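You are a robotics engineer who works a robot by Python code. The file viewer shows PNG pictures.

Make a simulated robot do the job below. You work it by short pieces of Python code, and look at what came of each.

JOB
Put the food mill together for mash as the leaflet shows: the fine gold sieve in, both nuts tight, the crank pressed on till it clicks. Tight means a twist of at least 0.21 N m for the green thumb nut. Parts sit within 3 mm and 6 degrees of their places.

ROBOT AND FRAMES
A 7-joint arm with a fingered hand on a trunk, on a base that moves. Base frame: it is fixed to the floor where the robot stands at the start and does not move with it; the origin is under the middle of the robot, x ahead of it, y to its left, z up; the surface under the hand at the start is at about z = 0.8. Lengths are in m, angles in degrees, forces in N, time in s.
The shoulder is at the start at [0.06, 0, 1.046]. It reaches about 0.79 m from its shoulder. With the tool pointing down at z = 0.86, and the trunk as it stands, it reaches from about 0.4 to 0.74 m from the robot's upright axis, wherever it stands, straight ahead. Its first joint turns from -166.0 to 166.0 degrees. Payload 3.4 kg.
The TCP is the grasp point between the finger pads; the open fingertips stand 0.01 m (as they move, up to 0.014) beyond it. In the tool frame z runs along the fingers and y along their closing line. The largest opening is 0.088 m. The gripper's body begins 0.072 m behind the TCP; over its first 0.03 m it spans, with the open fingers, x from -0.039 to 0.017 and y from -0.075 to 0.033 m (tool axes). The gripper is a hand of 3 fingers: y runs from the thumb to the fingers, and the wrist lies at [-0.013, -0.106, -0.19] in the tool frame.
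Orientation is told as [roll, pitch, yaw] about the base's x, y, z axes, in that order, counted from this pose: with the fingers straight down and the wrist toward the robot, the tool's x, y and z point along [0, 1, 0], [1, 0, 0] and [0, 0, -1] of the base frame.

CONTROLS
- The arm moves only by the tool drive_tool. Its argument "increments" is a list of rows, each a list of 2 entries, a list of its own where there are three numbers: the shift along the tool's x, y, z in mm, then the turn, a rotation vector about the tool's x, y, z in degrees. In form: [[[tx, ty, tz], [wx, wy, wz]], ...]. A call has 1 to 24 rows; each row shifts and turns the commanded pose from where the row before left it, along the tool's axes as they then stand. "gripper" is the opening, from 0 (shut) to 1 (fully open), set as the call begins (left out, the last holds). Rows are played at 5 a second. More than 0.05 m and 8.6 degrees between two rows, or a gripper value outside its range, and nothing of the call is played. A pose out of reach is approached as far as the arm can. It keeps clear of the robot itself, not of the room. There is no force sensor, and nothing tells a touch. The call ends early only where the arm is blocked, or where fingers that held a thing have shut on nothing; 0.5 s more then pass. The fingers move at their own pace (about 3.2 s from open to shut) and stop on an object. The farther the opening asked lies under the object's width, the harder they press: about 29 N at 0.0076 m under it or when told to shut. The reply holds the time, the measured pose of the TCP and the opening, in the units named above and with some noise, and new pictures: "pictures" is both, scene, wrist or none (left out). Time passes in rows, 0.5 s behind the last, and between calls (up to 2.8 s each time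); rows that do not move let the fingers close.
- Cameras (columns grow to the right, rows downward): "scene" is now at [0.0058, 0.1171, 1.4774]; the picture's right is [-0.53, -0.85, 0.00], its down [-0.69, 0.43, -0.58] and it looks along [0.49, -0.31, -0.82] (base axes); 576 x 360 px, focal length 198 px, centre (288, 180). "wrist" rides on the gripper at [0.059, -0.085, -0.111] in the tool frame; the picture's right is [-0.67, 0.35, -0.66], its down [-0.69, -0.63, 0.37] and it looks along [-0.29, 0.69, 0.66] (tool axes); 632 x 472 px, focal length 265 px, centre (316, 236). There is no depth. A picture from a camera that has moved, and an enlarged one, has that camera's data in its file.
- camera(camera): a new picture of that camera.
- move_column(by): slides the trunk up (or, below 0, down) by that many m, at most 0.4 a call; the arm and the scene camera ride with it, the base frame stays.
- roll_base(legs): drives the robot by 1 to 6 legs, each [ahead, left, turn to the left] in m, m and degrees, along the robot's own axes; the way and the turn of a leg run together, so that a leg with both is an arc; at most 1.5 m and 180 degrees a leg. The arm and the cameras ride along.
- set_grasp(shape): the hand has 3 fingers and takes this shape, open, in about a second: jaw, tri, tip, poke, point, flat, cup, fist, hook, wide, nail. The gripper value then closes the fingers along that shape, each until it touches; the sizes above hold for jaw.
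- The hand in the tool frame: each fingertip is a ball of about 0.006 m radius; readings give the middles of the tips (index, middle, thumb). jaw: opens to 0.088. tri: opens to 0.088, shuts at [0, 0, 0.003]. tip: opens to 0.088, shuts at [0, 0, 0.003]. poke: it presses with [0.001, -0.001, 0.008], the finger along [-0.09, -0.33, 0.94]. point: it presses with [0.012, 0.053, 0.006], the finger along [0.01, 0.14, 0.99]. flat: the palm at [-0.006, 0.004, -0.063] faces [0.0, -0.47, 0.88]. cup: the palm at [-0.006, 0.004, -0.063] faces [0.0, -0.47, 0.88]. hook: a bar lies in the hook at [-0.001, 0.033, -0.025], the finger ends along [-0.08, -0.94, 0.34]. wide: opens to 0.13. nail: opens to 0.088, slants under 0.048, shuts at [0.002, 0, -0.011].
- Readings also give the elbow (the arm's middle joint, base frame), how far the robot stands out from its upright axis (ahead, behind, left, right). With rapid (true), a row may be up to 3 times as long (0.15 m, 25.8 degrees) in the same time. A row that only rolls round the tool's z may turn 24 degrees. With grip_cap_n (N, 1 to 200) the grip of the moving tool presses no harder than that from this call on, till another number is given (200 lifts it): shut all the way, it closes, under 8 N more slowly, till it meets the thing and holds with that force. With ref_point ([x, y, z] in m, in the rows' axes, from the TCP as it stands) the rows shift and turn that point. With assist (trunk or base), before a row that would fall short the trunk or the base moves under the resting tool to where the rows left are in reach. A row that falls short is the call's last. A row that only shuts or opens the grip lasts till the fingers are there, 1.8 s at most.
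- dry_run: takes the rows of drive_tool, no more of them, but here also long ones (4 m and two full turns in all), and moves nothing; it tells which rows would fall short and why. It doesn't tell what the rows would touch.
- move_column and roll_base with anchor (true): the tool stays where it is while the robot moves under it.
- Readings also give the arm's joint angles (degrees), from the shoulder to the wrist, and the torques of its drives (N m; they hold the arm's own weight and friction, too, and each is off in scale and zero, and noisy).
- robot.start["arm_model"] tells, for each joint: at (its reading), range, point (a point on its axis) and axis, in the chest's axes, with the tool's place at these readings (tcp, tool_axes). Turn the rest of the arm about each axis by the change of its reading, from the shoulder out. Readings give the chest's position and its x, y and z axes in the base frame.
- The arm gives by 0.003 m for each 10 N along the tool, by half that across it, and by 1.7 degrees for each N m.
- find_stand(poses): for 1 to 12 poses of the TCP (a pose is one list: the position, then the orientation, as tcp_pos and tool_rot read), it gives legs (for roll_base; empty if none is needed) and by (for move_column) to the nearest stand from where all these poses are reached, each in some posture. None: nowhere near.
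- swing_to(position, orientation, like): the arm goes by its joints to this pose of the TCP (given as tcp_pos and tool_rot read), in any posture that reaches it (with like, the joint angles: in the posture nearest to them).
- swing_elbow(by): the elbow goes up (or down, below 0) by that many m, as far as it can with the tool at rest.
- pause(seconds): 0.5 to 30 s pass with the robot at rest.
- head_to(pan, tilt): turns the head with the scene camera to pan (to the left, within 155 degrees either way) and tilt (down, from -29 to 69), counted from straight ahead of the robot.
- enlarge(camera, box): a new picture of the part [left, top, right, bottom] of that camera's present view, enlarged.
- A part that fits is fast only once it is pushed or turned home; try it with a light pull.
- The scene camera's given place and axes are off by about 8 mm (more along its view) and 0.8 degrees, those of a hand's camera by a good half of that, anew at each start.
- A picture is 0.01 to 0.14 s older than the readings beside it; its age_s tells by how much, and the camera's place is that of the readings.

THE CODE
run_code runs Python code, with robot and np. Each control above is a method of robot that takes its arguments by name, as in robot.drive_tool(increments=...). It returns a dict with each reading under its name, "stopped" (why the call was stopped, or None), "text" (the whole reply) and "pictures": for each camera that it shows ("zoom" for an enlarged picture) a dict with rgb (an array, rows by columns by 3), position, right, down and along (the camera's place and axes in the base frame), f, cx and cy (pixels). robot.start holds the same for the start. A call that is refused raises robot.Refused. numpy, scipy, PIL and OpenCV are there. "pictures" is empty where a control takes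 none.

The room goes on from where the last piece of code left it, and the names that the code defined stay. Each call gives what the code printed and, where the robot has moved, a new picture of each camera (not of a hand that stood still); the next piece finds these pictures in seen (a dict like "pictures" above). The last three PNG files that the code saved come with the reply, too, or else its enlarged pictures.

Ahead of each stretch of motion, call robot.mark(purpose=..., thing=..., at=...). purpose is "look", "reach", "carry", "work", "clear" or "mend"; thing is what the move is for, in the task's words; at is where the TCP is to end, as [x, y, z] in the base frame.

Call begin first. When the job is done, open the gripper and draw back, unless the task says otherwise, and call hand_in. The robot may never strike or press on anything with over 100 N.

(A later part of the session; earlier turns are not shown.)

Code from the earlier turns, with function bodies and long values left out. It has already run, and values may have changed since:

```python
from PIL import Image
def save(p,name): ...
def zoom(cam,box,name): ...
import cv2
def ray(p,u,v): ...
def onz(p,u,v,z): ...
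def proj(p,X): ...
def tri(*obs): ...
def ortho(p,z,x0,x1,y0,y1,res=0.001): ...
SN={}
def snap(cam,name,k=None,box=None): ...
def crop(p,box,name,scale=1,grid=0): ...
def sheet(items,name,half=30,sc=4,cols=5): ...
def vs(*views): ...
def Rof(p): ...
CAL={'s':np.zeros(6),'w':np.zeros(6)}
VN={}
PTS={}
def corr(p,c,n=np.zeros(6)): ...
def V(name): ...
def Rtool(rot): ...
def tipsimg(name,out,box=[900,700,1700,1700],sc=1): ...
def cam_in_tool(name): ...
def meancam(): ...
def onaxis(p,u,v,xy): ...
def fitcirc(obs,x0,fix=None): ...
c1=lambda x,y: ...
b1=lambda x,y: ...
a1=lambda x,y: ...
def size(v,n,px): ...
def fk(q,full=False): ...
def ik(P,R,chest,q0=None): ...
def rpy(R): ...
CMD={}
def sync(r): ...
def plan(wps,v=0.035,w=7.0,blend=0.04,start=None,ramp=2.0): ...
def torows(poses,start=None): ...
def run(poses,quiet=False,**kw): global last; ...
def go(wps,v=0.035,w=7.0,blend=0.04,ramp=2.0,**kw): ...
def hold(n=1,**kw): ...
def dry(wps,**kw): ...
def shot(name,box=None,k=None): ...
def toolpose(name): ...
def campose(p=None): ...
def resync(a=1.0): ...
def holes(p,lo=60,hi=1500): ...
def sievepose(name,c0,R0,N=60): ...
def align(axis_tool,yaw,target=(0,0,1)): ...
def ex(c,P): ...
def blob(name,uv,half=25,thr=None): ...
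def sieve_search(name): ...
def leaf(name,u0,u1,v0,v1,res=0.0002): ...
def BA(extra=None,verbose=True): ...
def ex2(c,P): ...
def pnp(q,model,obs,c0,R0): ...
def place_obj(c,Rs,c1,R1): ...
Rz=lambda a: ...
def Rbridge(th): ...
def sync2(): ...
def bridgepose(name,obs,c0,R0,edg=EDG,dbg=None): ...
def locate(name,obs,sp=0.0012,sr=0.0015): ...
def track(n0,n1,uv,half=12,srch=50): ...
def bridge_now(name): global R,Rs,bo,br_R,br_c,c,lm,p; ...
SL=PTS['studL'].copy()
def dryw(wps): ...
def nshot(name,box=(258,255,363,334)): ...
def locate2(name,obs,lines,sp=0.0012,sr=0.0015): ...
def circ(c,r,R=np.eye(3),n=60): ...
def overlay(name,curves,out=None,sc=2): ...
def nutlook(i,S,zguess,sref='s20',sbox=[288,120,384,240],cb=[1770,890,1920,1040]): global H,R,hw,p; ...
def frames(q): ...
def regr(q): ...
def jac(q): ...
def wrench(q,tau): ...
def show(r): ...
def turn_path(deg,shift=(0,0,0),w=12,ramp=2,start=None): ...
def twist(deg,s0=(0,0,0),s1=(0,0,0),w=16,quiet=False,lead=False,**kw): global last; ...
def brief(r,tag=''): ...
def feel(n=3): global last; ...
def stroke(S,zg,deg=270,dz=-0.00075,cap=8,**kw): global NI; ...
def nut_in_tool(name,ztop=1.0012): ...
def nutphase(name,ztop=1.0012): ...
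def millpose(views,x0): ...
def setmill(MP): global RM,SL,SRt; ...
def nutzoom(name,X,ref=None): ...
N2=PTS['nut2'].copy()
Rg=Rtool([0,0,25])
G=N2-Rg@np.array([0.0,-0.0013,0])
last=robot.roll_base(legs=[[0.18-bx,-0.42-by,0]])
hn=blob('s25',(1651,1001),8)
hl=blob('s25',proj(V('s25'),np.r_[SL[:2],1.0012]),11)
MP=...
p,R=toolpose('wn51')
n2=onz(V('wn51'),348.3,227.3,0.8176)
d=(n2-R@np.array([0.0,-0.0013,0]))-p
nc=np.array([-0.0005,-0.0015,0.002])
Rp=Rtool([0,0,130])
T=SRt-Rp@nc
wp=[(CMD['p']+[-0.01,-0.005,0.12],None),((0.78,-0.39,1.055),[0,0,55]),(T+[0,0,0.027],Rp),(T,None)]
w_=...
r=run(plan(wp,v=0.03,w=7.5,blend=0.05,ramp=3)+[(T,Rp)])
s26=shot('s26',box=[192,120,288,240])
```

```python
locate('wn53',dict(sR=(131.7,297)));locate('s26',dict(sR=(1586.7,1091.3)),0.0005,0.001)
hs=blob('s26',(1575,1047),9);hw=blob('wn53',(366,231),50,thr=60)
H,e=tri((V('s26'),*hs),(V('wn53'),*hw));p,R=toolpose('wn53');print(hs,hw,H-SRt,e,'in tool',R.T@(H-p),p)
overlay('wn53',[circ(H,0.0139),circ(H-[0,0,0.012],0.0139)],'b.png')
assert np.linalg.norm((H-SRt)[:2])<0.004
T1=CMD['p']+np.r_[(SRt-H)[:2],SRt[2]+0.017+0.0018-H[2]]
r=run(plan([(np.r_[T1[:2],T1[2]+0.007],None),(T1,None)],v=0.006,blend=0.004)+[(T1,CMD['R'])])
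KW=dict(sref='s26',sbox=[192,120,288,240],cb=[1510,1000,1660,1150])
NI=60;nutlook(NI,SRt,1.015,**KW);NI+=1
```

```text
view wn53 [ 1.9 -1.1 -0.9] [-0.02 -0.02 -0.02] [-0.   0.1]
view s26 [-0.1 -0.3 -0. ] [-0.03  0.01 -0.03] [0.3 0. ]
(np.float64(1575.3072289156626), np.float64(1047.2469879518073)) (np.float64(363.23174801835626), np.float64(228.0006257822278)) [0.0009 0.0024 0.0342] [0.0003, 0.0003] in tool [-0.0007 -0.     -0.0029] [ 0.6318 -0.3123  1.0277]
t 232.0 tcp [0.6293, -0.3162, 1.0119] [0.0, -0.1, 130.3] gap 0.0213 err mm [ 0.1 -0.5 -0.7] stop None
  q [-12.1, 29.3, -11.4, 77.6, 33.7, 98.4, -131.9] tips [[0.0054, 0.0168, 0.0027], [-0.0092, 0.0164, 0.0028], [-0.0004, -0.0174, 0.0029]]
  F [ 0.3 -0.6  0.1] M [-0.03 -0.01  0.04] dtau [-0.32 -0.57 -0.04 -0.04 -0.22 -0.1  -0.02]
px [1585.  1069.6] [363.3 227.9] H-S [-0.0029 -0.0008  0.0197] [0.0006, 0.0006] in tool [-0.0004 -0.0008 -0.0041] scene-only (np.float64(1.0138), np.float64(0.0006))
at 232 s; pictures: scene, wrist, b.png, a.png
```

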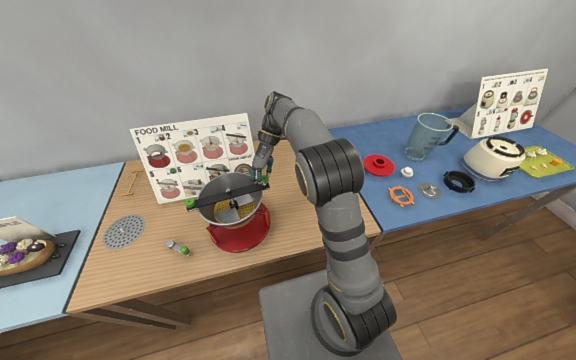

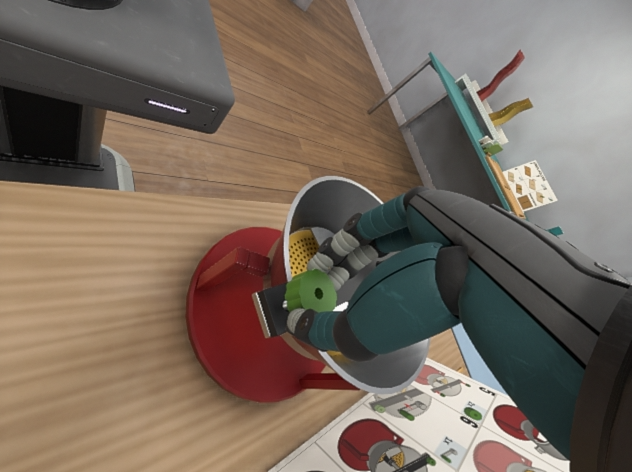

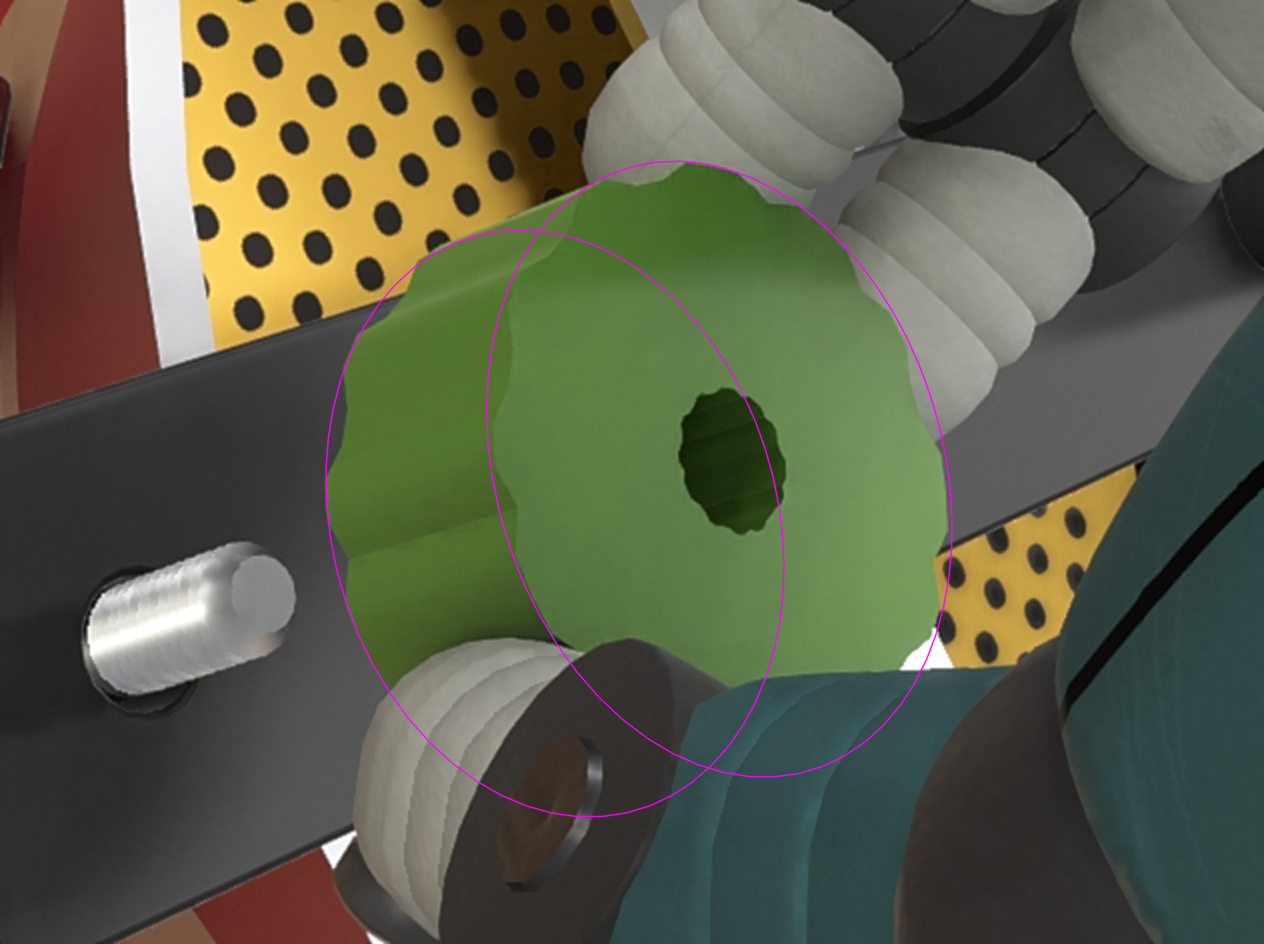

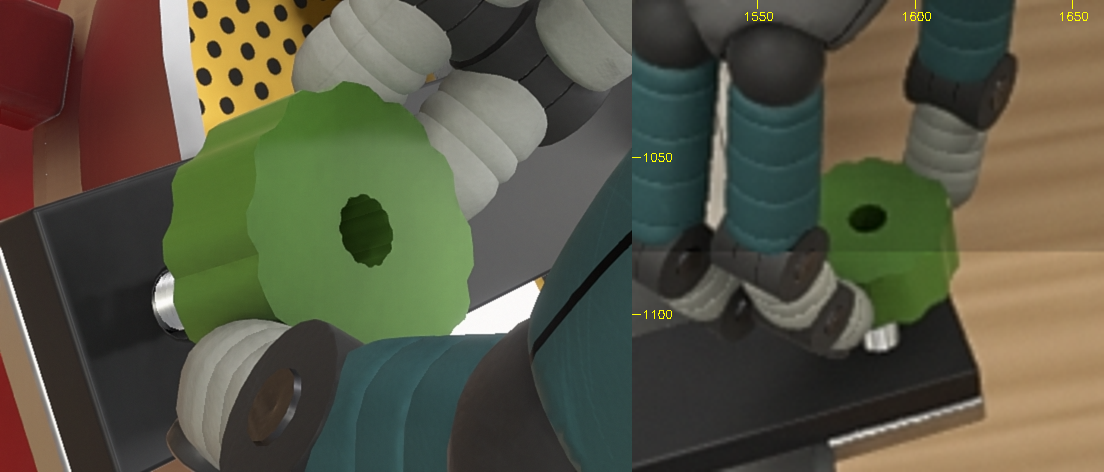

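```python
n='wn60';VN[n]=np.r_[V('wn53')['position']+(SN[n]['cmd']['p']-SN['wn53']['cmd']['p'])-corr(SN[n],CAL['w'])['position'],0,0,0];print(VN[n])
H,e=tri((V('sn60'),1585,1069.6),(V(n),365.3,230));print(H-SRt,e)
cs=[circ(SRt-[0,0,0.0122],0.0030),circ(SRt-[0,0,0.0],0.002)]
a=overlay('wn53',cs,sc=4)[1000:1500,80:680];b=overlay(n,cs,sc=4)[950:1450,500:1100];Image.fromarray(np.hstack([a,b])).save('a.png')
```

```text
[0.0031 0.0002 0.0005 0.     0.     0.    ]
[-0.0004 -0.0002  0.0185] [0.0007, 0.0007]
at 232 s; pictures: a.png
```

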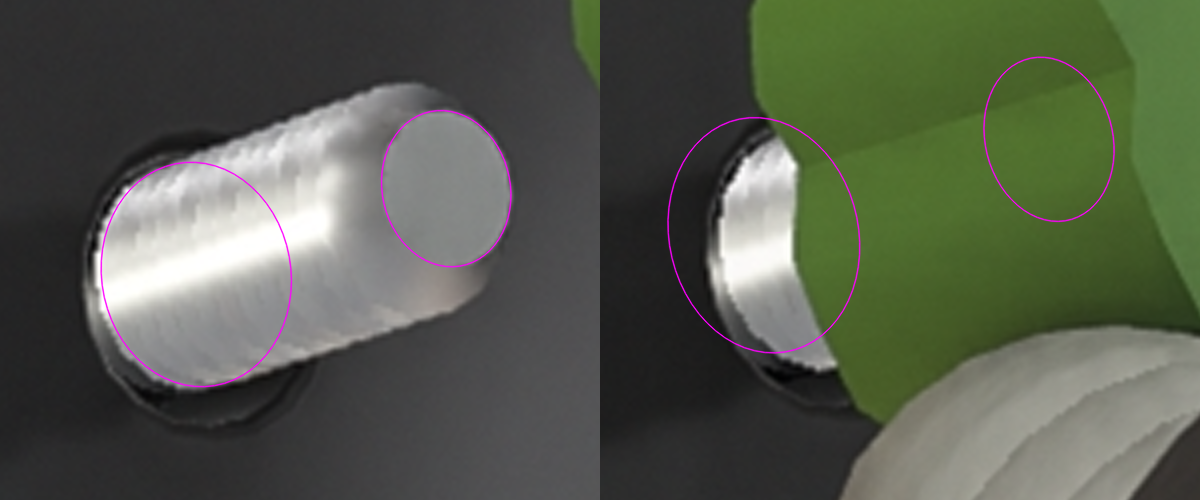

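```python
PTS['sRb']=SRt-[0,0,0.0122];u=proj(V('wn60'),PTS['sRb'])+[14.2,3.2]
locate('wn60',dict(sRb=tuple(u)))
H,e=tri((V('sn60'),1585,1069.6),(V('wn60'),365.3,230));p,R=toolpose('wn60');print(H-SRt,e,R.T@(H-p),p,CMD['p'])
```

```text
view wn60 [ 2.3 -0.6 -0.5] [-0.01 -0.03 -0.02] [-0.   0.1]
[-0.0006 -0.0006  0.0179] [0.0001, 0.0001] [-0.0008 -0.0001 -0.0029] [ 0.6301 -0.3153  1.0115] [ 0.6292 -0.3157  1.0126]
at 232 s; pictures: none, as the robot has not moved
```

```python
r=go([(CMD['p']+[0.0006,0.0006,-0.0004],None),(CMD['p']+[0.0006,0.0006,-0.0045],None)],v=0.0013,ramp=1,blend=0.0004)
w=brief(r)
if np.linalg.norm(w[:3])<4:
    r=go([(CMD['p']+np.r_[-w[:2]*0.0001,-0.0052],None)],v=0.0016,ramp=1)
nutlook(NI,SRt,CMD['p'][2]+0.003,**KW);NI+=1
```

```text
t 233.1 tcp [0.6307, -0.3149, 1.0088] [0.0, -0.1, 130.3] gap 0.0213 err mm [0.9 0.2 0.7] stop None
  q [-12.0, 29.7, -11.3, 77.6, 33.7, 98.1, -132.1] tips [[0.0054, 0.0168, 0.0027], [-0.0092, 0.0164, 0.0028], [-0.0004, -0.0174, 0.0029]]
  F [ 0.5 -0.9  0.4] M [-0.01  0.    0.03] dtau [ 0.42  0.06 -0.13 -0.41 -0.17 -0.04 -0.02]
 t 233.1 yaw 130.3 gap 0.0213 F [ 0.5 -0.9  0.4] Mz 0.03 cmd z 1.0081
t 234.4 tcp [0.6289, -0.314, 1.0032] [0.0, -0.1, 130.3] gap 0.0209 err mm [-0.8  1.1  0.3] stop None
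  q [-12.0, 29.9, -11.2, 78.3, 33.7, 97.2, -132.5] tips [[0.0054, 0.0168, 0.0027], [-0.0092, 0.0164, 0.0028], [0.0, -0.0183, 0.0024]]
  F [-2.1 -1.9  0.4] M [-0.02  0.    0.08] dtau [ 0.27 -0.05 -0.19  0.3  -0.5   0.49  0.03]
px [1585.4 1080.5] [361.  225.1] H-S [-0.0013  0.0001  0.0102] [0.0001, 0.0001] in tool [-0.0003  0.0001 -0.0027] scene-only (np.float64(1.0052), np.float64(0.0))
at 234 s; pictures: scene, wrist, a.png
```

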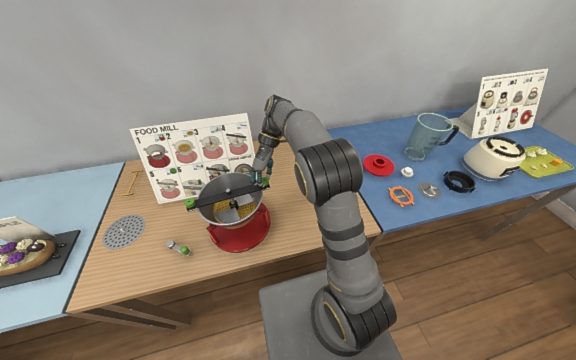

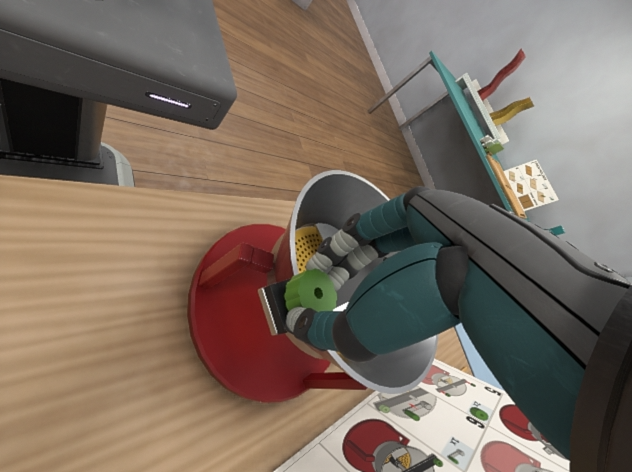

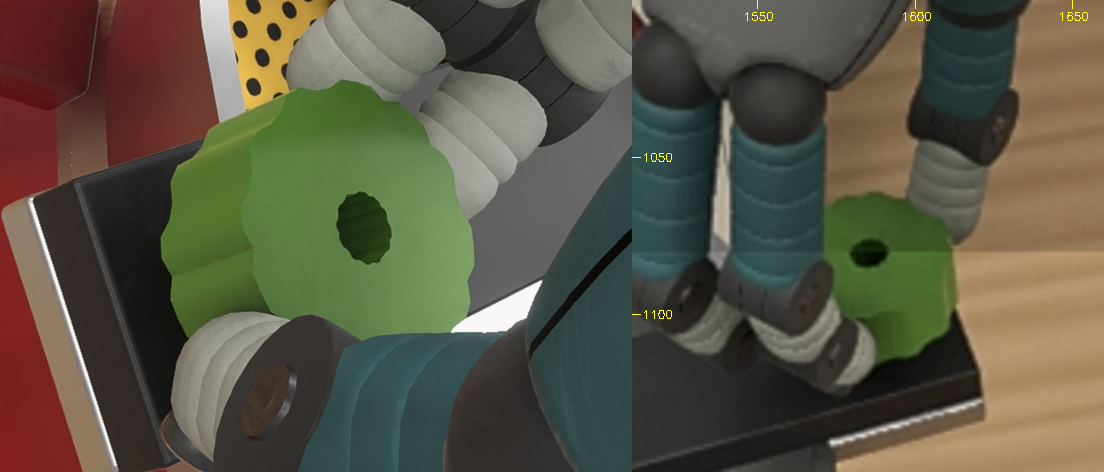

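```python
robot.mark(purpose='work',thing='green thumb nut (right one)',at=[0.631,-0.314,0.998])
nc=np.array([-0.0012,-0.0004,0.002])
def relphase(name='wt'):
    nshot(name);ph=nutphase(name,toolpose(name)[0][2]+0.0032);return round((ph[0]-rpy(toolpose(name)[1])[2])%30,1),ph[1]
print(relphase())
r=twist(-130,s0=(0.0004,0.0004,-0.0012),s1=(0,0,-0.0003),w=12);print(relphase(),blob('wt',(363,228),55,thr=60))
w=brief(r);assert np.linalg.norm(w[:3])<8
r=twist(-130,s0=np.r_[-w[:2]*0.00012,-0.0002],w=12);print(relphase(),blob('wt',(363,228),55,thr=60));Image.fromarray(SN['wt']['rgb']).save('a.png')
```

```text
(np.float64(1.8), np.float64(0.35))
t 237.4 tcp [0.6303, -0.3147, 1.003] [0.1, -0.2, 0.2] gap 0.0208 err mm [-1.4 -1.7  1.6] stop None
  q [-13.8, -6.3, 4.5, 124.5, -22.3, 27.8, 34.7] tips [[0.0054, 0.0168, 0.0027], [-0.0098, 0.015, 0.0032], [0.0, -0.0183, 0.0024]]
  F [ 2.3 -1.1 -1.4] M [-0.01  0.   -0.07] dtau [ 0.87  0.75 -0.37 -0.2  -0.23 -0.    0.03]
(np.float64(4.5), np.float64(0.33)) (np.float64(360.31845803266236), np.float64(228.52620584884164))
 t 237.4 yaw 0.2 gap 0.0208 F [ 2.3 -1.1 -1.4] Mz -0.07 cmd z 1.0014
t 240.5 tcp [0.6305, -0.3156, 1.0029] [0.1, 0.2, -130.1] gap 0.02 err mm [-1.2 -0.5  1.7] stop None
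  q [-19.4, 34.6, 6.4, 70.7, -18.9, 108.5, 155.2] tips [[0.0054, 0.0168, 0.0027], [-0.0103, 0.0152, 0.002], [0.0012, -0.0178, 0.0034]]
  F [ 1.1 -3.   0.7] M [ 0.    0.01 -0.02] dtau [ 1.55  0.15 -0.94 -0.42 -0.68  0.13  0.11]
(np.float64(4.7), np.float64(0.35)) (np.float64(362.1572208945032), np.float64(233.2780812564015))
at 240 s; pictures: scene, wrist, a.png
```

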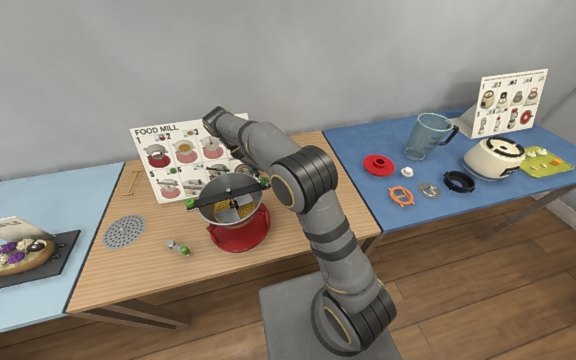

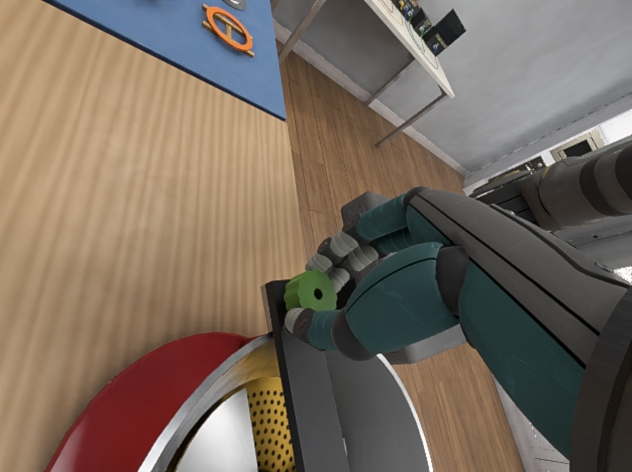

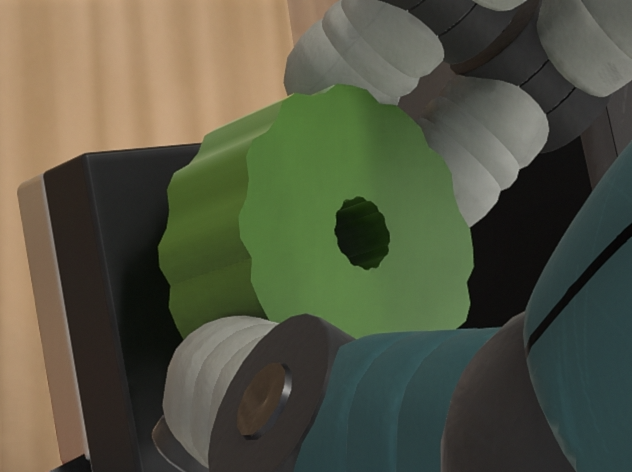

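```python
r=twist(260,w=19,lead=True,gripper=0.42,quiet=True,s0=(-0.0002,0.0004,0));nutlook(NI,SRt,1.0046,**KW);NI+=1
nc=np.array([-0.0009,-0.001,0.002]);CMD_axis=CMD['p']+CMD['R']@nc;print('axis',CMD_axis-SRt)
def stroke2(zg,deg=260,dz=-0.0007,cap=6,s0=(0,0,0)):
    global NI
    r=hold(1,gripper=0.0,grip_cap_n=cap,quiet=True);a=relphase()
    r=twist(-deg,s0=np.array(s0)+(0,0,dz/2),s1=(0,0,dz/2),w=16,quiet=True);w=brief(r,'turned');b=relphase()
    print('   phase',a,b,'hole',np.round(blob('wt',(365,235),55,thr=60),1),r['fingertips'],r['joint angles'])
    if abs(w[5])>0.2 or np.linalg.norm(w[:3])>6 or not 0.016<r['finger_gap']<0.026: return False
    r=twist(deg,w=19,lead=True,gripper=0.42,quiet=True)
    nutlook(NI,SRt,zg,**KW);NI+=1;return True
for i in range(2):
    if not stroke2(1.0039-0.0007*i,s0=CMD['R']@[-0.0003,0.0006,0]*(i==0)):break
```

```text
px [1585.6 1081.7] [370.  222.9] H-S [-0.0015  0.0001  0.0095] [0.0, 0.0] in tool [ 0.0001 -0.0005 -0.0046] scene-only (np.float64(1.0043), np.float64(0.0))
axis [-0.0005 -0.0001  0.0028]
turned t 251.4 yaw -129.9 gap 0.0211 F [-0.4 -1.4  3.1] Mz 0.04 cmd z 1.0005
   phase (np.float64(12.4), np.float64(0.37)) (np.float64(14.5), np.float64(0.38)) hole [373.6 224.3] [[0.0052, 0.0176, 0.0042], [-0.0096, 0.0171, 0.003], [0.0013, -0.0172, 0.003]] [-20.3, 35.0, 5.2, 70.4, -18.5, 108.4, 154.8]
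px [1585.5 1082.3] [364.4 224.5] H-S [-0.001   0.0001  0.0084] [0.0001, 0.0001] in tool [ 0.0007 -0.0013 -0.0049] scene-only (np.float64(1.0038), np.float64(0.0001))
turned t 262.4 yaw -129.7 gap 0.018 F [ 0.  -0.6  0.8] Mz -0.03 cmd z 0.9998
   phase (np.float64(24.0), np.float64(0.45)) (np.float64(1.1), np.float64(0.46)) hole [370.8 227.4] [[0.0045, 0.0159, 0.0035], [-0.0105, 0.0174, 0.0035], [0.0003, -0.0182, 0.0028]] [-20.3, 34.8, 5.4, 70.8, -18.8, 108.1, 154.9]
px [1585.6 1083.1] [362.4 234.3] H-S [-0.0012  0.0003  0.0083] [0.0001, 0.0001] in tool [ 0.0006 -0.0022 -0.0048] scene-only (np.float64(1.0031), np.float64(0.0001))
at 267 s; pictures: scene, wrist, a.png
```

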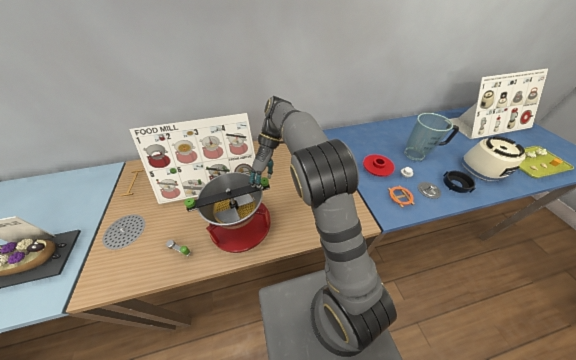

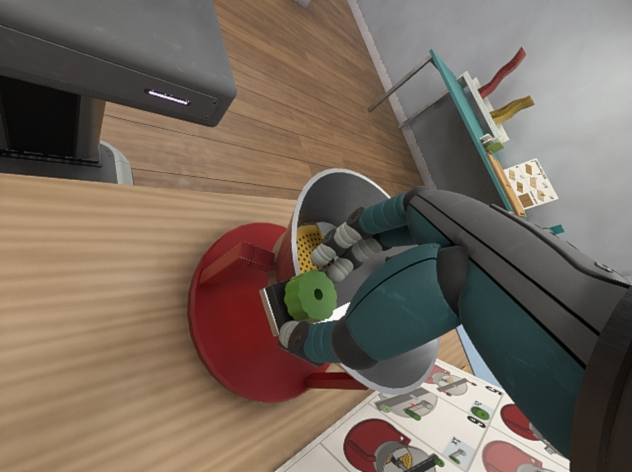

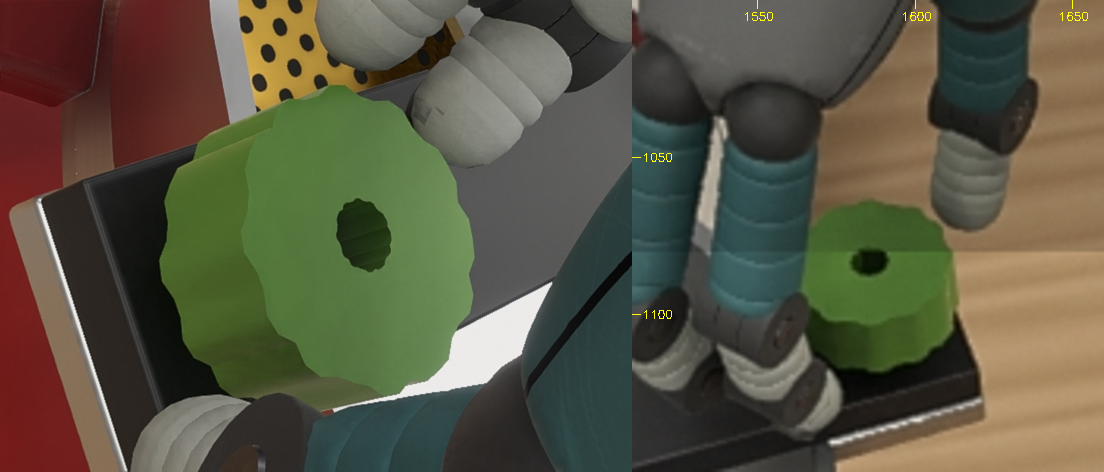

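```python
ok=stroke2(1.0024)
def feelstroke(nseg=4,seg=65,cap=6):
    r=hold(1,gripper=0.0,grip_cap_n=cap,quiet=True);a=relphase()[0]
    for i in range(nseg):
        r=twist(-seg,s0=(0,0,-seg/360*0.001),w=16,quiet=True);w=brief(r);b=relphase()[0];sl=(b-a+8)%30-8;a=b
        print('   slip',round(sl,1),'hole',np.round(blob('wt',(365,235),55,thr=60),1),r['fingertips'])
        if w[5]<-0.12 or np.linalg.norm(w[:2])>4.5 or abs(sl)>(8 if i==0 else 5) or r['fingertips'][2][0]<-0.0018: return False
    return True
if ok: ok=feelstroke()
print(ok);Image.fromarray(SN['wt']['rgb']).save('b.png')
```

```text
turned t 273.0 yaw -129.9 gap 0.0205 F [ 0.3 -0.   2.9] Mz -0.05 cmd z 0.9991
   phase (np.float64(8.0), np.float64(0.41)) (np.float64(10.8), np.float64(0.41)) hole [365.1 231.1] [[0.0057, 0.016, 0.0033], [-0.0099, 0.0155, 0.0036], [0.0002, -0.0177, 0.0027]] [-20.8, 34.8, 4.5, 70.9, -18.3, 108.1, 154.7]
px [1585.4 1083.3] [356.3 221.8] H-S [-0.0018  0.0001  0.0082] [0.0004, 0.0004] in tool [ 0.0006 -0.0007 -0.0038] scene-only (np.float64(1.003), np.float64(0.0002))
 t 281.6 yaw 65.2 gap 0.021 F [-1.4  1.5 -0.4] Mz 0.06 cmd z 0.9989
   slip 3.4 hole [363.9 225. ] [[0.0045, 0.0157, 0.0033], [-0.009, 0.0162, 0.0031], [-0.0009, -0.0194, 0.0034]]
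 t 283.6 yaw 0.0 gap 0.0194 F [ 3.5  2.6 -1.9] Mz -0.03 cmd z 0.9987
   slip 1.6 hole [362.9 230.5] [[0.0045, 0.0157, 0.0033], [-0.0092, 0.016, 0.0035], [0.0003, -0.018, 0.003]]
 t 285.5 yaw -65.0 gap 0.021 F [ 1.5 -0.8  0.3] Mz -0.02 cmd z 0.9985
   slip 2.8 hole [365.5 232.5] [[0.0045, 0.0157, 0.0033], [-0.0084, 0.0162, 0.0025], [0.0, -0.0194, 0.003]]
 t 287.3 yaw -129.9 gap 0.0223 F [ 0.2 -1.   2.9] Mz -0.02 cmd z 0.9984
   slip 0.6 hole [363.7 232. ] [[0.0045, 0.0157, 0.0033], [-0.0084, 0.0162, 0.0025], [0.0, -0.019, 0.0021]]
True
at 287 s; pictures: scene, wrist, a.png, b.png
```

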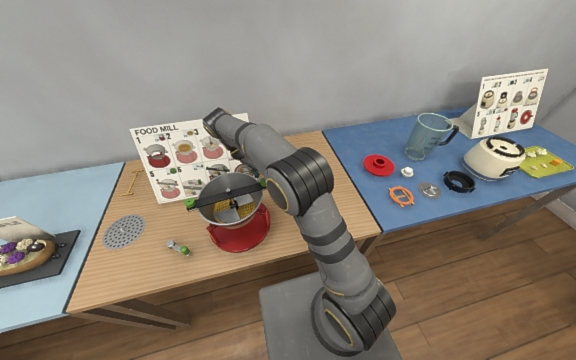

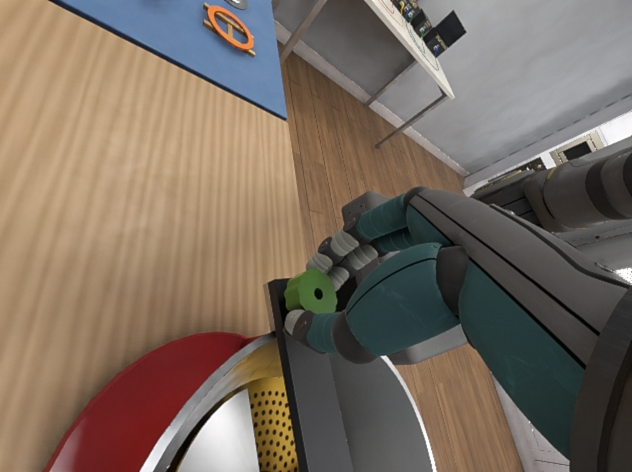

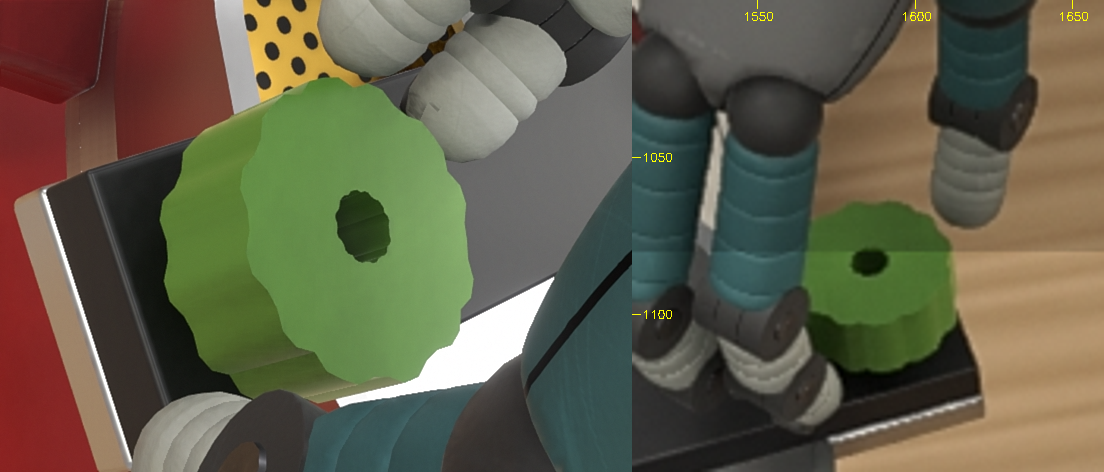

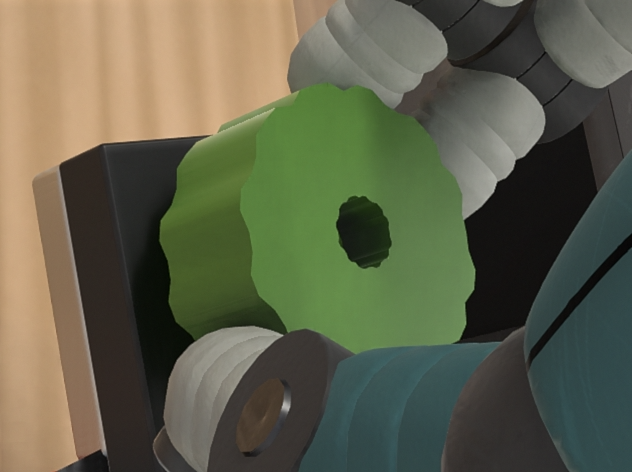

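```python
r=twist(260,w=19,lead=True,gripper=0.42,quiet=True,s0=(0,0,-0.0008));nutlook(NI,SRt,1.002,**KW);NI+=1
ok=feelstroke();print(ok);Image.fromarray(SN['wt']['rgb']).save('b.png')
```

```text
px [1585.9 1084.1] [360.8 227.3] H-S [-0.0015  0.0002  0.0076] [0.0, 0.0] in tool [ 0.001  -0.0018 -0.0049] scene-only (np.float64(1.0023), np.float64(0.0))
 t 295.4 yaw 65.1 gap 0.0187 F [ 1.2  1.  -1.4] Mz -0.09 cmd z 0.9974
   slip 5.1 hole [368.9 231.4] [[0.005, 0.0152, 0.0041], [-0.009, 0.015, 0.0039], [-0.0013, -0.0188, 0.0029]]
 t 297.4 yaw 0.1 gap 0.0183 F [ 2.3  1.7 -0.1] Mz -0.04 cmd z 0.9972
   slip -1.2 hole [367.  230.2] [[0.0048, 0.016, 0.0042], [-0.009, 0.015, 0.0039], [-0.0007, -0.0182, 0.0029]]
 t 299.8 yaw -64.6 gap 0.0181 F [ 3.2 -0.9 -1. ] Mz 0.01 cmd z 0.997
   slip 5.8 hole [375.8 236.4] [[0.0052, 0.0149, 0.0041], [-0.009, 0.015, 0.0039], [-0.0005, -0.0195, 0.0026]]
False
at 300 s; pictures: scene, wrist, a.png, b.png
```

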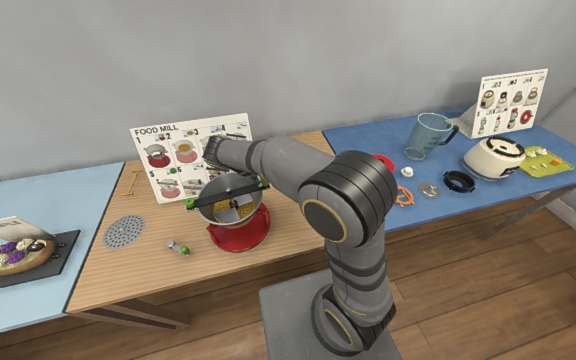

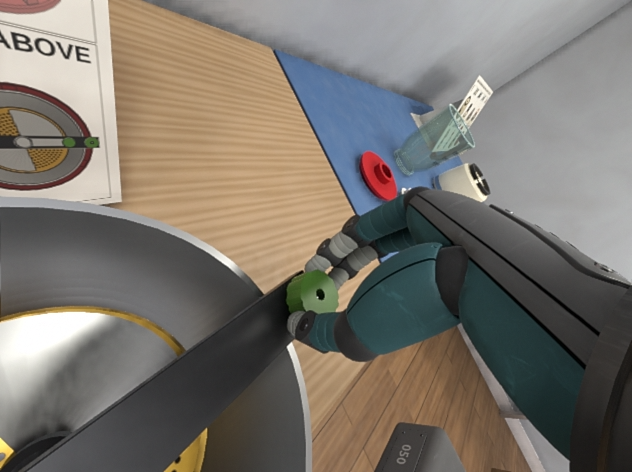

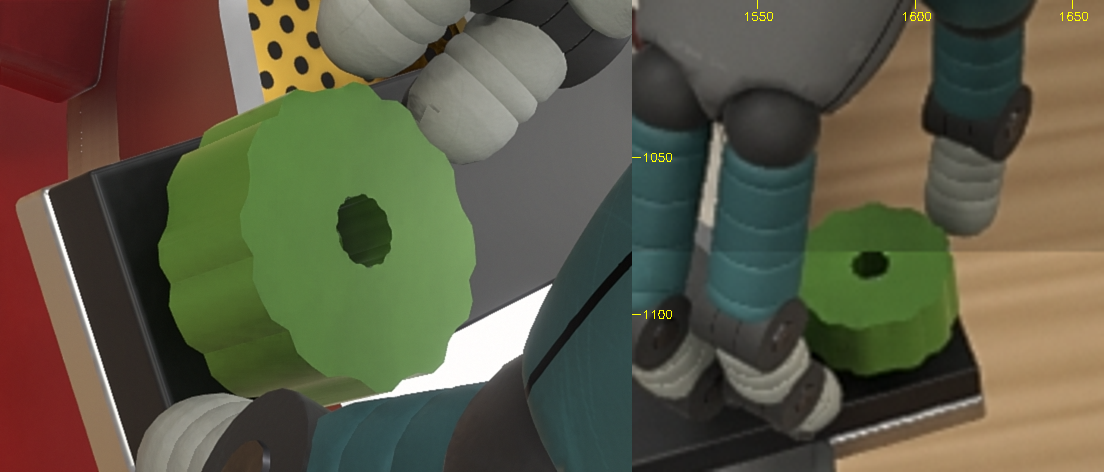

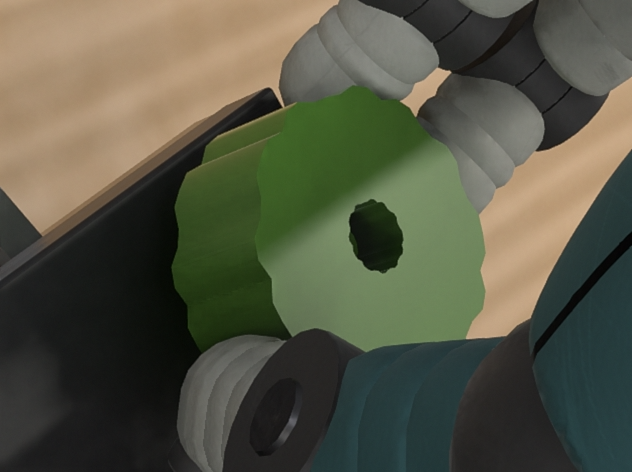

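```python
def steps(n,seg,lim=-0.12,**kw):
    a=relphase()[0];w=wrench(last['joint angles'],last['joint torques'])[0]
    for i in range(n):
        r=twist(-seg,s0=np.r_[-w[:2]*0.0001,0],w=16,quiet=True,**kw);w=brief(r);b=relphase()[0];sl=(b-a+5)%30-5;a=b
        print('   slip',round(sl,1),'hole',np.round(blob('wt',(365,235),55,thr=60),1),r['fingertips'])
        if w[5]<lim or np.linalg.norm(w[:2])>4.5 or abs(sl)>5: return False
    return True
ok=steps(3,21);print(ok);Image.fromarray(SN['wt']['rgb']).save('b.png')
```

```text
t 301.0 yaw -85.6 gap 0.0204 F [-0.2  0.2  0.4] Mz -0.17 cmd z 0.997
   slip 5.5 hole [378.6 235.1] [[0.0059, 0.0153, 0.0042], [-0.0094, 0.015, 0.0024], [-0.0023, -0.0184, 0.002]]
False
at 301 s; pictures: scene, wrist, b.png
```

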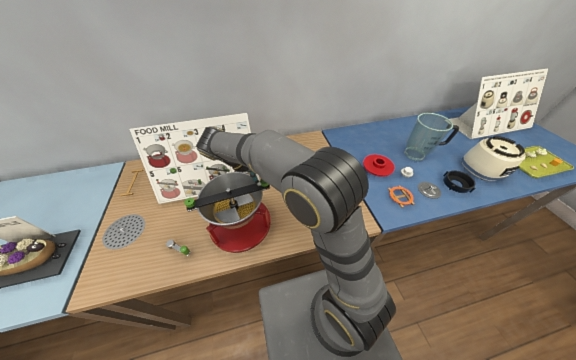

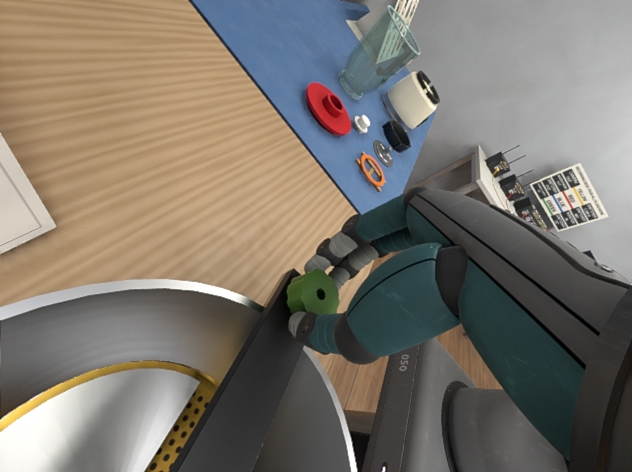

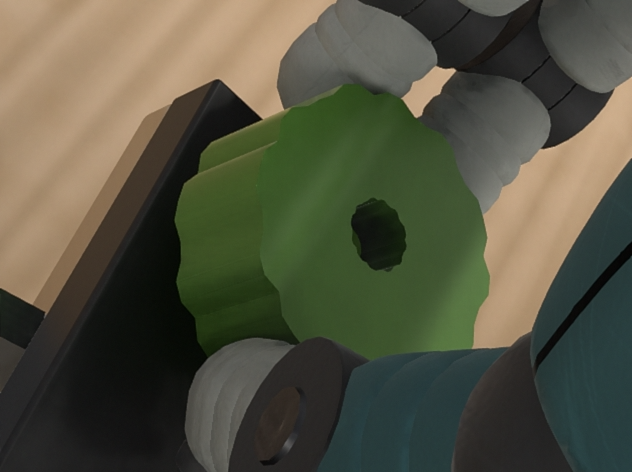

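```python
TL=[]
def rec(tag,n=1):
    global last
    T=[last['joint torques']];Y=[last['tool_rot'][2]]
    for i in range(n):
        last=robot.pause(seconds=0.5);T.append(last['joint torques']);Y.append(last['tool_rot'][2])
    w,dt=wrench(last['joint angles'],np.mean(T,0));b=relphase();yaw=rpy(toolpose('wt')[1])[2]
    print(tag,'yaw',round(yaw,1),'give',round(np.mean(Y)-rpy(CMD['R'])[2],2),'nut abs',round((b[0]+yaw)%30,1),'rel',b[0],'F',np.round(w[:3],1),'Mz',round(w[5],3),'t7',round(dt[6],3),'hole',np.round(blob('wt',(365,235),55,thr=60),1),last['fingertips'],last['finger_gap'])
    TL.append(SN['wt']['rgb'][40:472,120:560].copy());return w
def strip(k=6):
    t=TL[-k:];t=t+[t[0]*0]*(-len(t)%3);Image.fromarray(np.vstack([np.hstack(t[i:i+3]) for i in range(0,len(t),3)])).save('a.png')
w=rec('6N',1)
r=hold(1,gripper=0.16,grip_cap_n=14,quiet=True);w=rec('14N',0)
for i in range(2):
    r=twist(-5,w=20,s0=np.r_[-w[:2]*0.0001,0],quiet=True);w=rec('step',1)
    if w[5]<-0.32 or np.linalg.norm(w[:2])>6:break
strip()
```

```text
6N yaw -85.6 give 0.4 nut abs 22.5 rel 18.1 F [0.  0.1 0.3] Mz -0.129 t7 0.097 hole [378.7 235.2] [[0.0059, 0.0153, 0.0042], [-0.0094, 0.015, 0.0024], [-0.0023, -0.0184, 0.002]] 0.0204
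14N yaw -85.6 give 0.4 nut abs 21.8 rel 17.4 F [ 0.4 -0.1 -0. ] Mz -0.106 t7 0.092 hole [376.5 233.5] [[0.0059, 0.0153, 0.0042], [-0.0094, 0.015, 0.0024], [-0.0014, -0.018, 0.0028]] 0.0186
step yaw -90.8 give 0.3 nut abs 17.9 rel 18.7 F [ 1.5 -0.2  0.1] Mz -0.136 t7 0.152 hole [375.4 233. ] [[0.0046, 0.0152, 0.0038], [-0.0094, 0.015, 0.0024], [-0.0014, -0.0175, 0.0024]] 0.0194
step yaw -95.2 give 0.75 nut abs 14.5 rel 19.7 F [ 1.9  0.  -0.3] Mz -0.154 t7 0.172 hole [374.9 234.7] [[0.0046, 0.0152, 0.0038], [-0.0077, 0.0155, 0.0031], [-0.001, -0.0181, 0.0028]] 0.0184
at 304 s; pictures: scene, wrist, a.png
```

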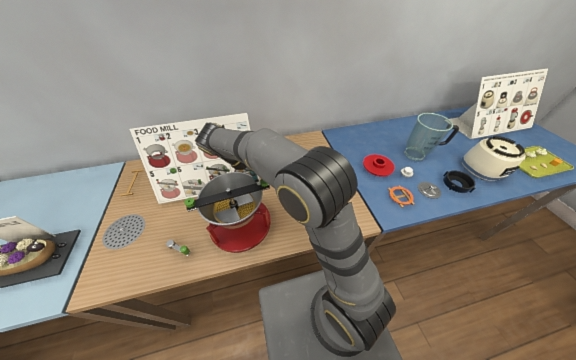

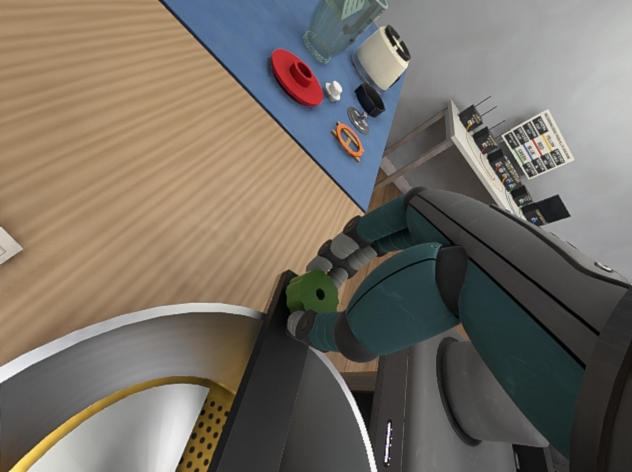

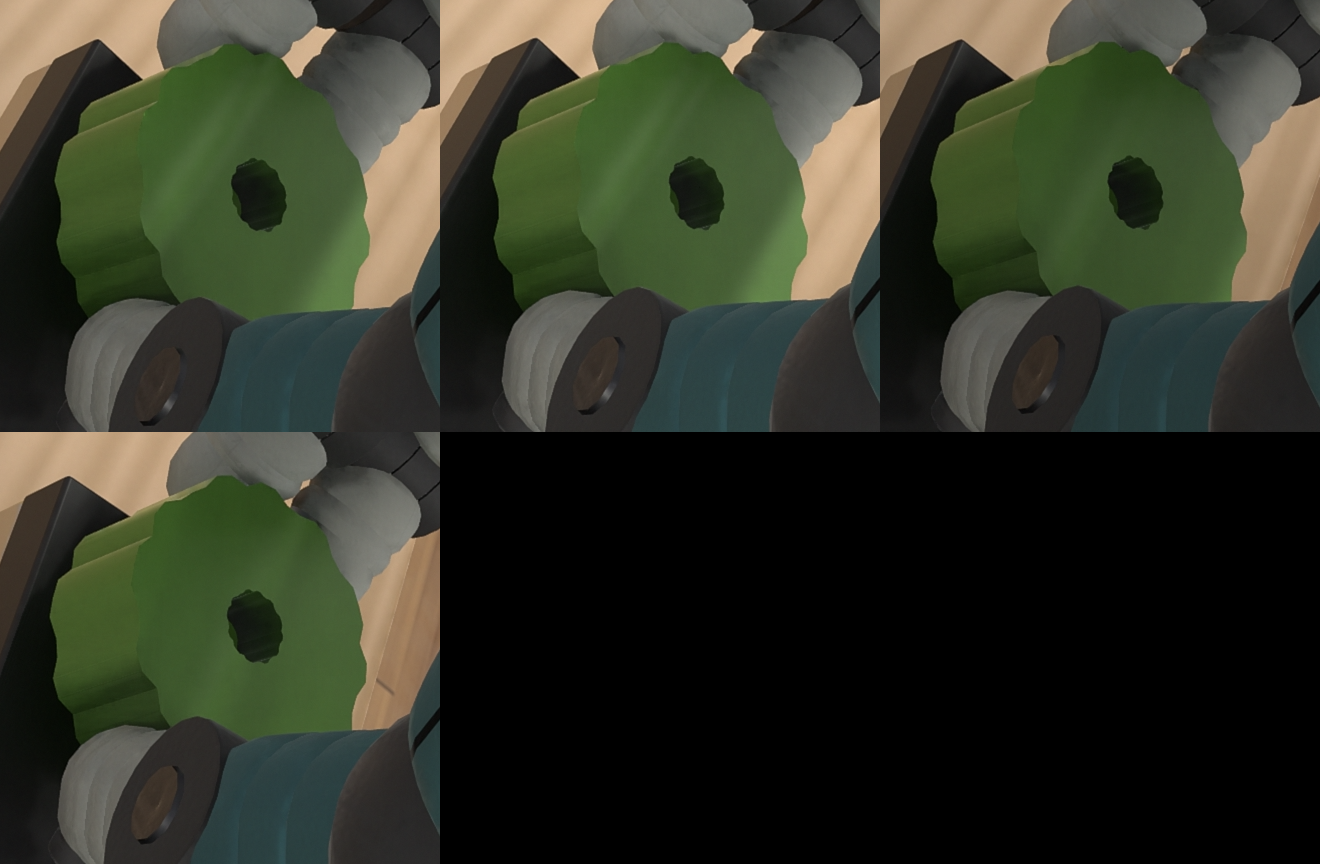

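```python
for i in range(3):
    r=twist(-7,w=30,s0=np.r_[-w[:2]*0.00012,0],quiet=True);w=rec('step',1)
    if w[5]<-0.32 or np.linalg.norm(w[:2])>6:break
strip(3);print(last['joint angles'])
```

```text
step yaw -102.4 give 0.45 nut abs 9.0 rel 21.4 F [ 1.8 -0.9  0.1] Mz -0.136 t7 0.182 hole [372.2 231. ] [[0.006, 0.0152, 0.0028], [-0.0095, 0.0141, 0.0027], [-0.001, -0.0181, 0.0028]] 0.0184
step yaw -109.4 give 0.5 nut abs 5.3 rel 24.7 F [ 2.5 -0.9 -0.2] Mz -0.189 t7 0.227 hole [370.  226.1] [[0.006, 0.0152, 0.0028], [-0.0095, 0.0141, 0.0027], [-0.001, -0.0181, 0.0028]] 0.018
step yaw -116.7 give 0.4 nut abs 3.4 rel 0.1 F [-0.1 -2.4  0.5] Mz -0.152 t7 0.172 hole [372.2 238.1] [[0.0049, 0.0142, 0.0039], [-0.01, 0.0143, 0.003], [0.0034, -0.0184, 0.0032]] 0.0173
[-24.4, 30.9, 2.2, 77.3, -23.0, 102.0, 144.6]
at 308 s; pictures: scene, wrist, a.png
```

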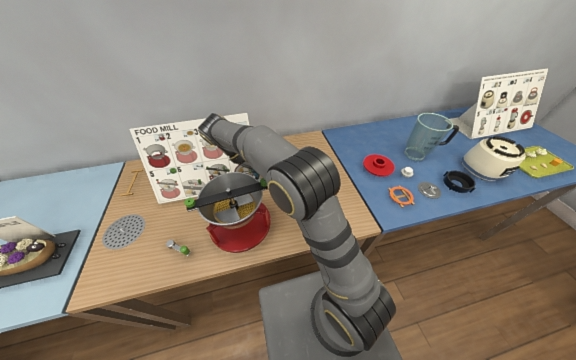

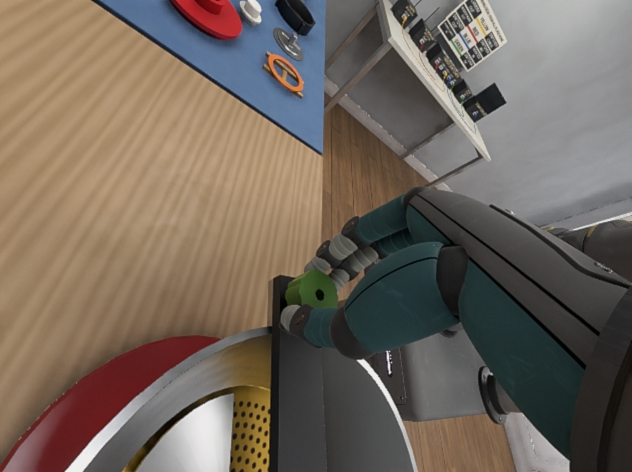

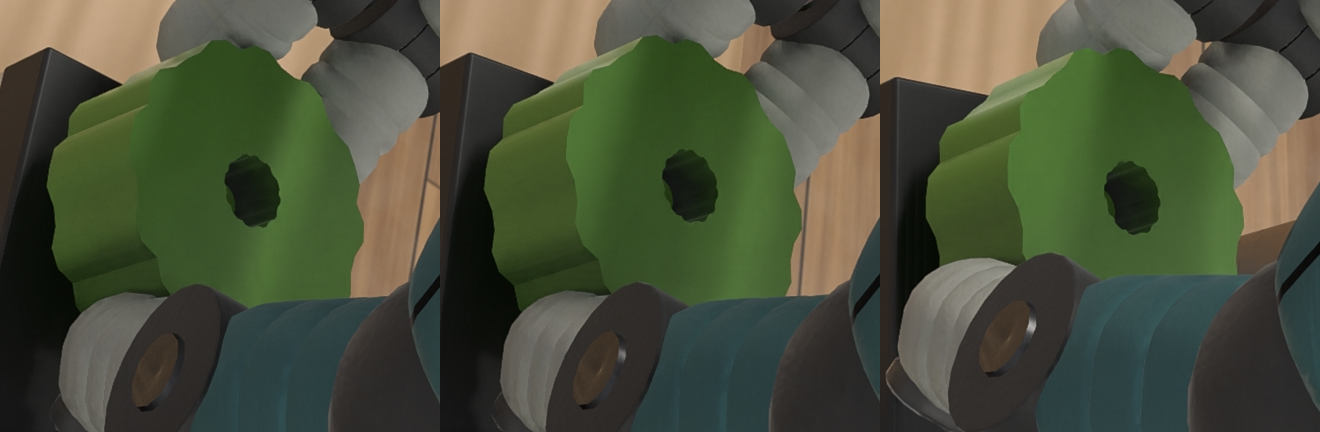

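```python
r=hold(1,gripper=0.42,quiet=True);w=rec('open',1)
nc_old=nc.copy();nc=np.array([-0.0009,-0.0012,0.002])
r=twist(28.4-rpy(CMD['R'])[2],w=19,quiet=True);W0=rec('open',2);strip(2)
X=nut_in_tool('wt');print(campose()[0],last['tcp_pos'],CMD['p'])
```

```text
open yaw -117.0 give -0.1 nut abs 3.9 rel 0.9 F [0.7 0.4 1. ] Mz 0.018 t7 0.007 hole [371.4 237.7] [[0.0051, 0.0244, 0.0042], [-0.0097, 0.0232, 0.0026], [0.0008, -0.0266, 0.0034]] 0.0356
open yaw 28.4 give -0.1 nut abs 1.6 rel 3.2 F [-0.3 -0.3 -0.6] Mz -0.026 t7 0.012 hole [376.2 235.4] [[0.0051, 0.0244, 0.0042], [-0.0097, 0.0232, 0.0026], [0.0008, -0.0266, 0.0034]] 0.0356
[370.7 238.1] in tool [-0.001  -0.0012 -0.0039]
[ 0.6306 -0.3116  0.9967] [0.6303, -0.3133, 0.9969] [ 0.6303 -0.3118  0.997 ]
at 314 s; pictures: scene, wrist, a.png
```

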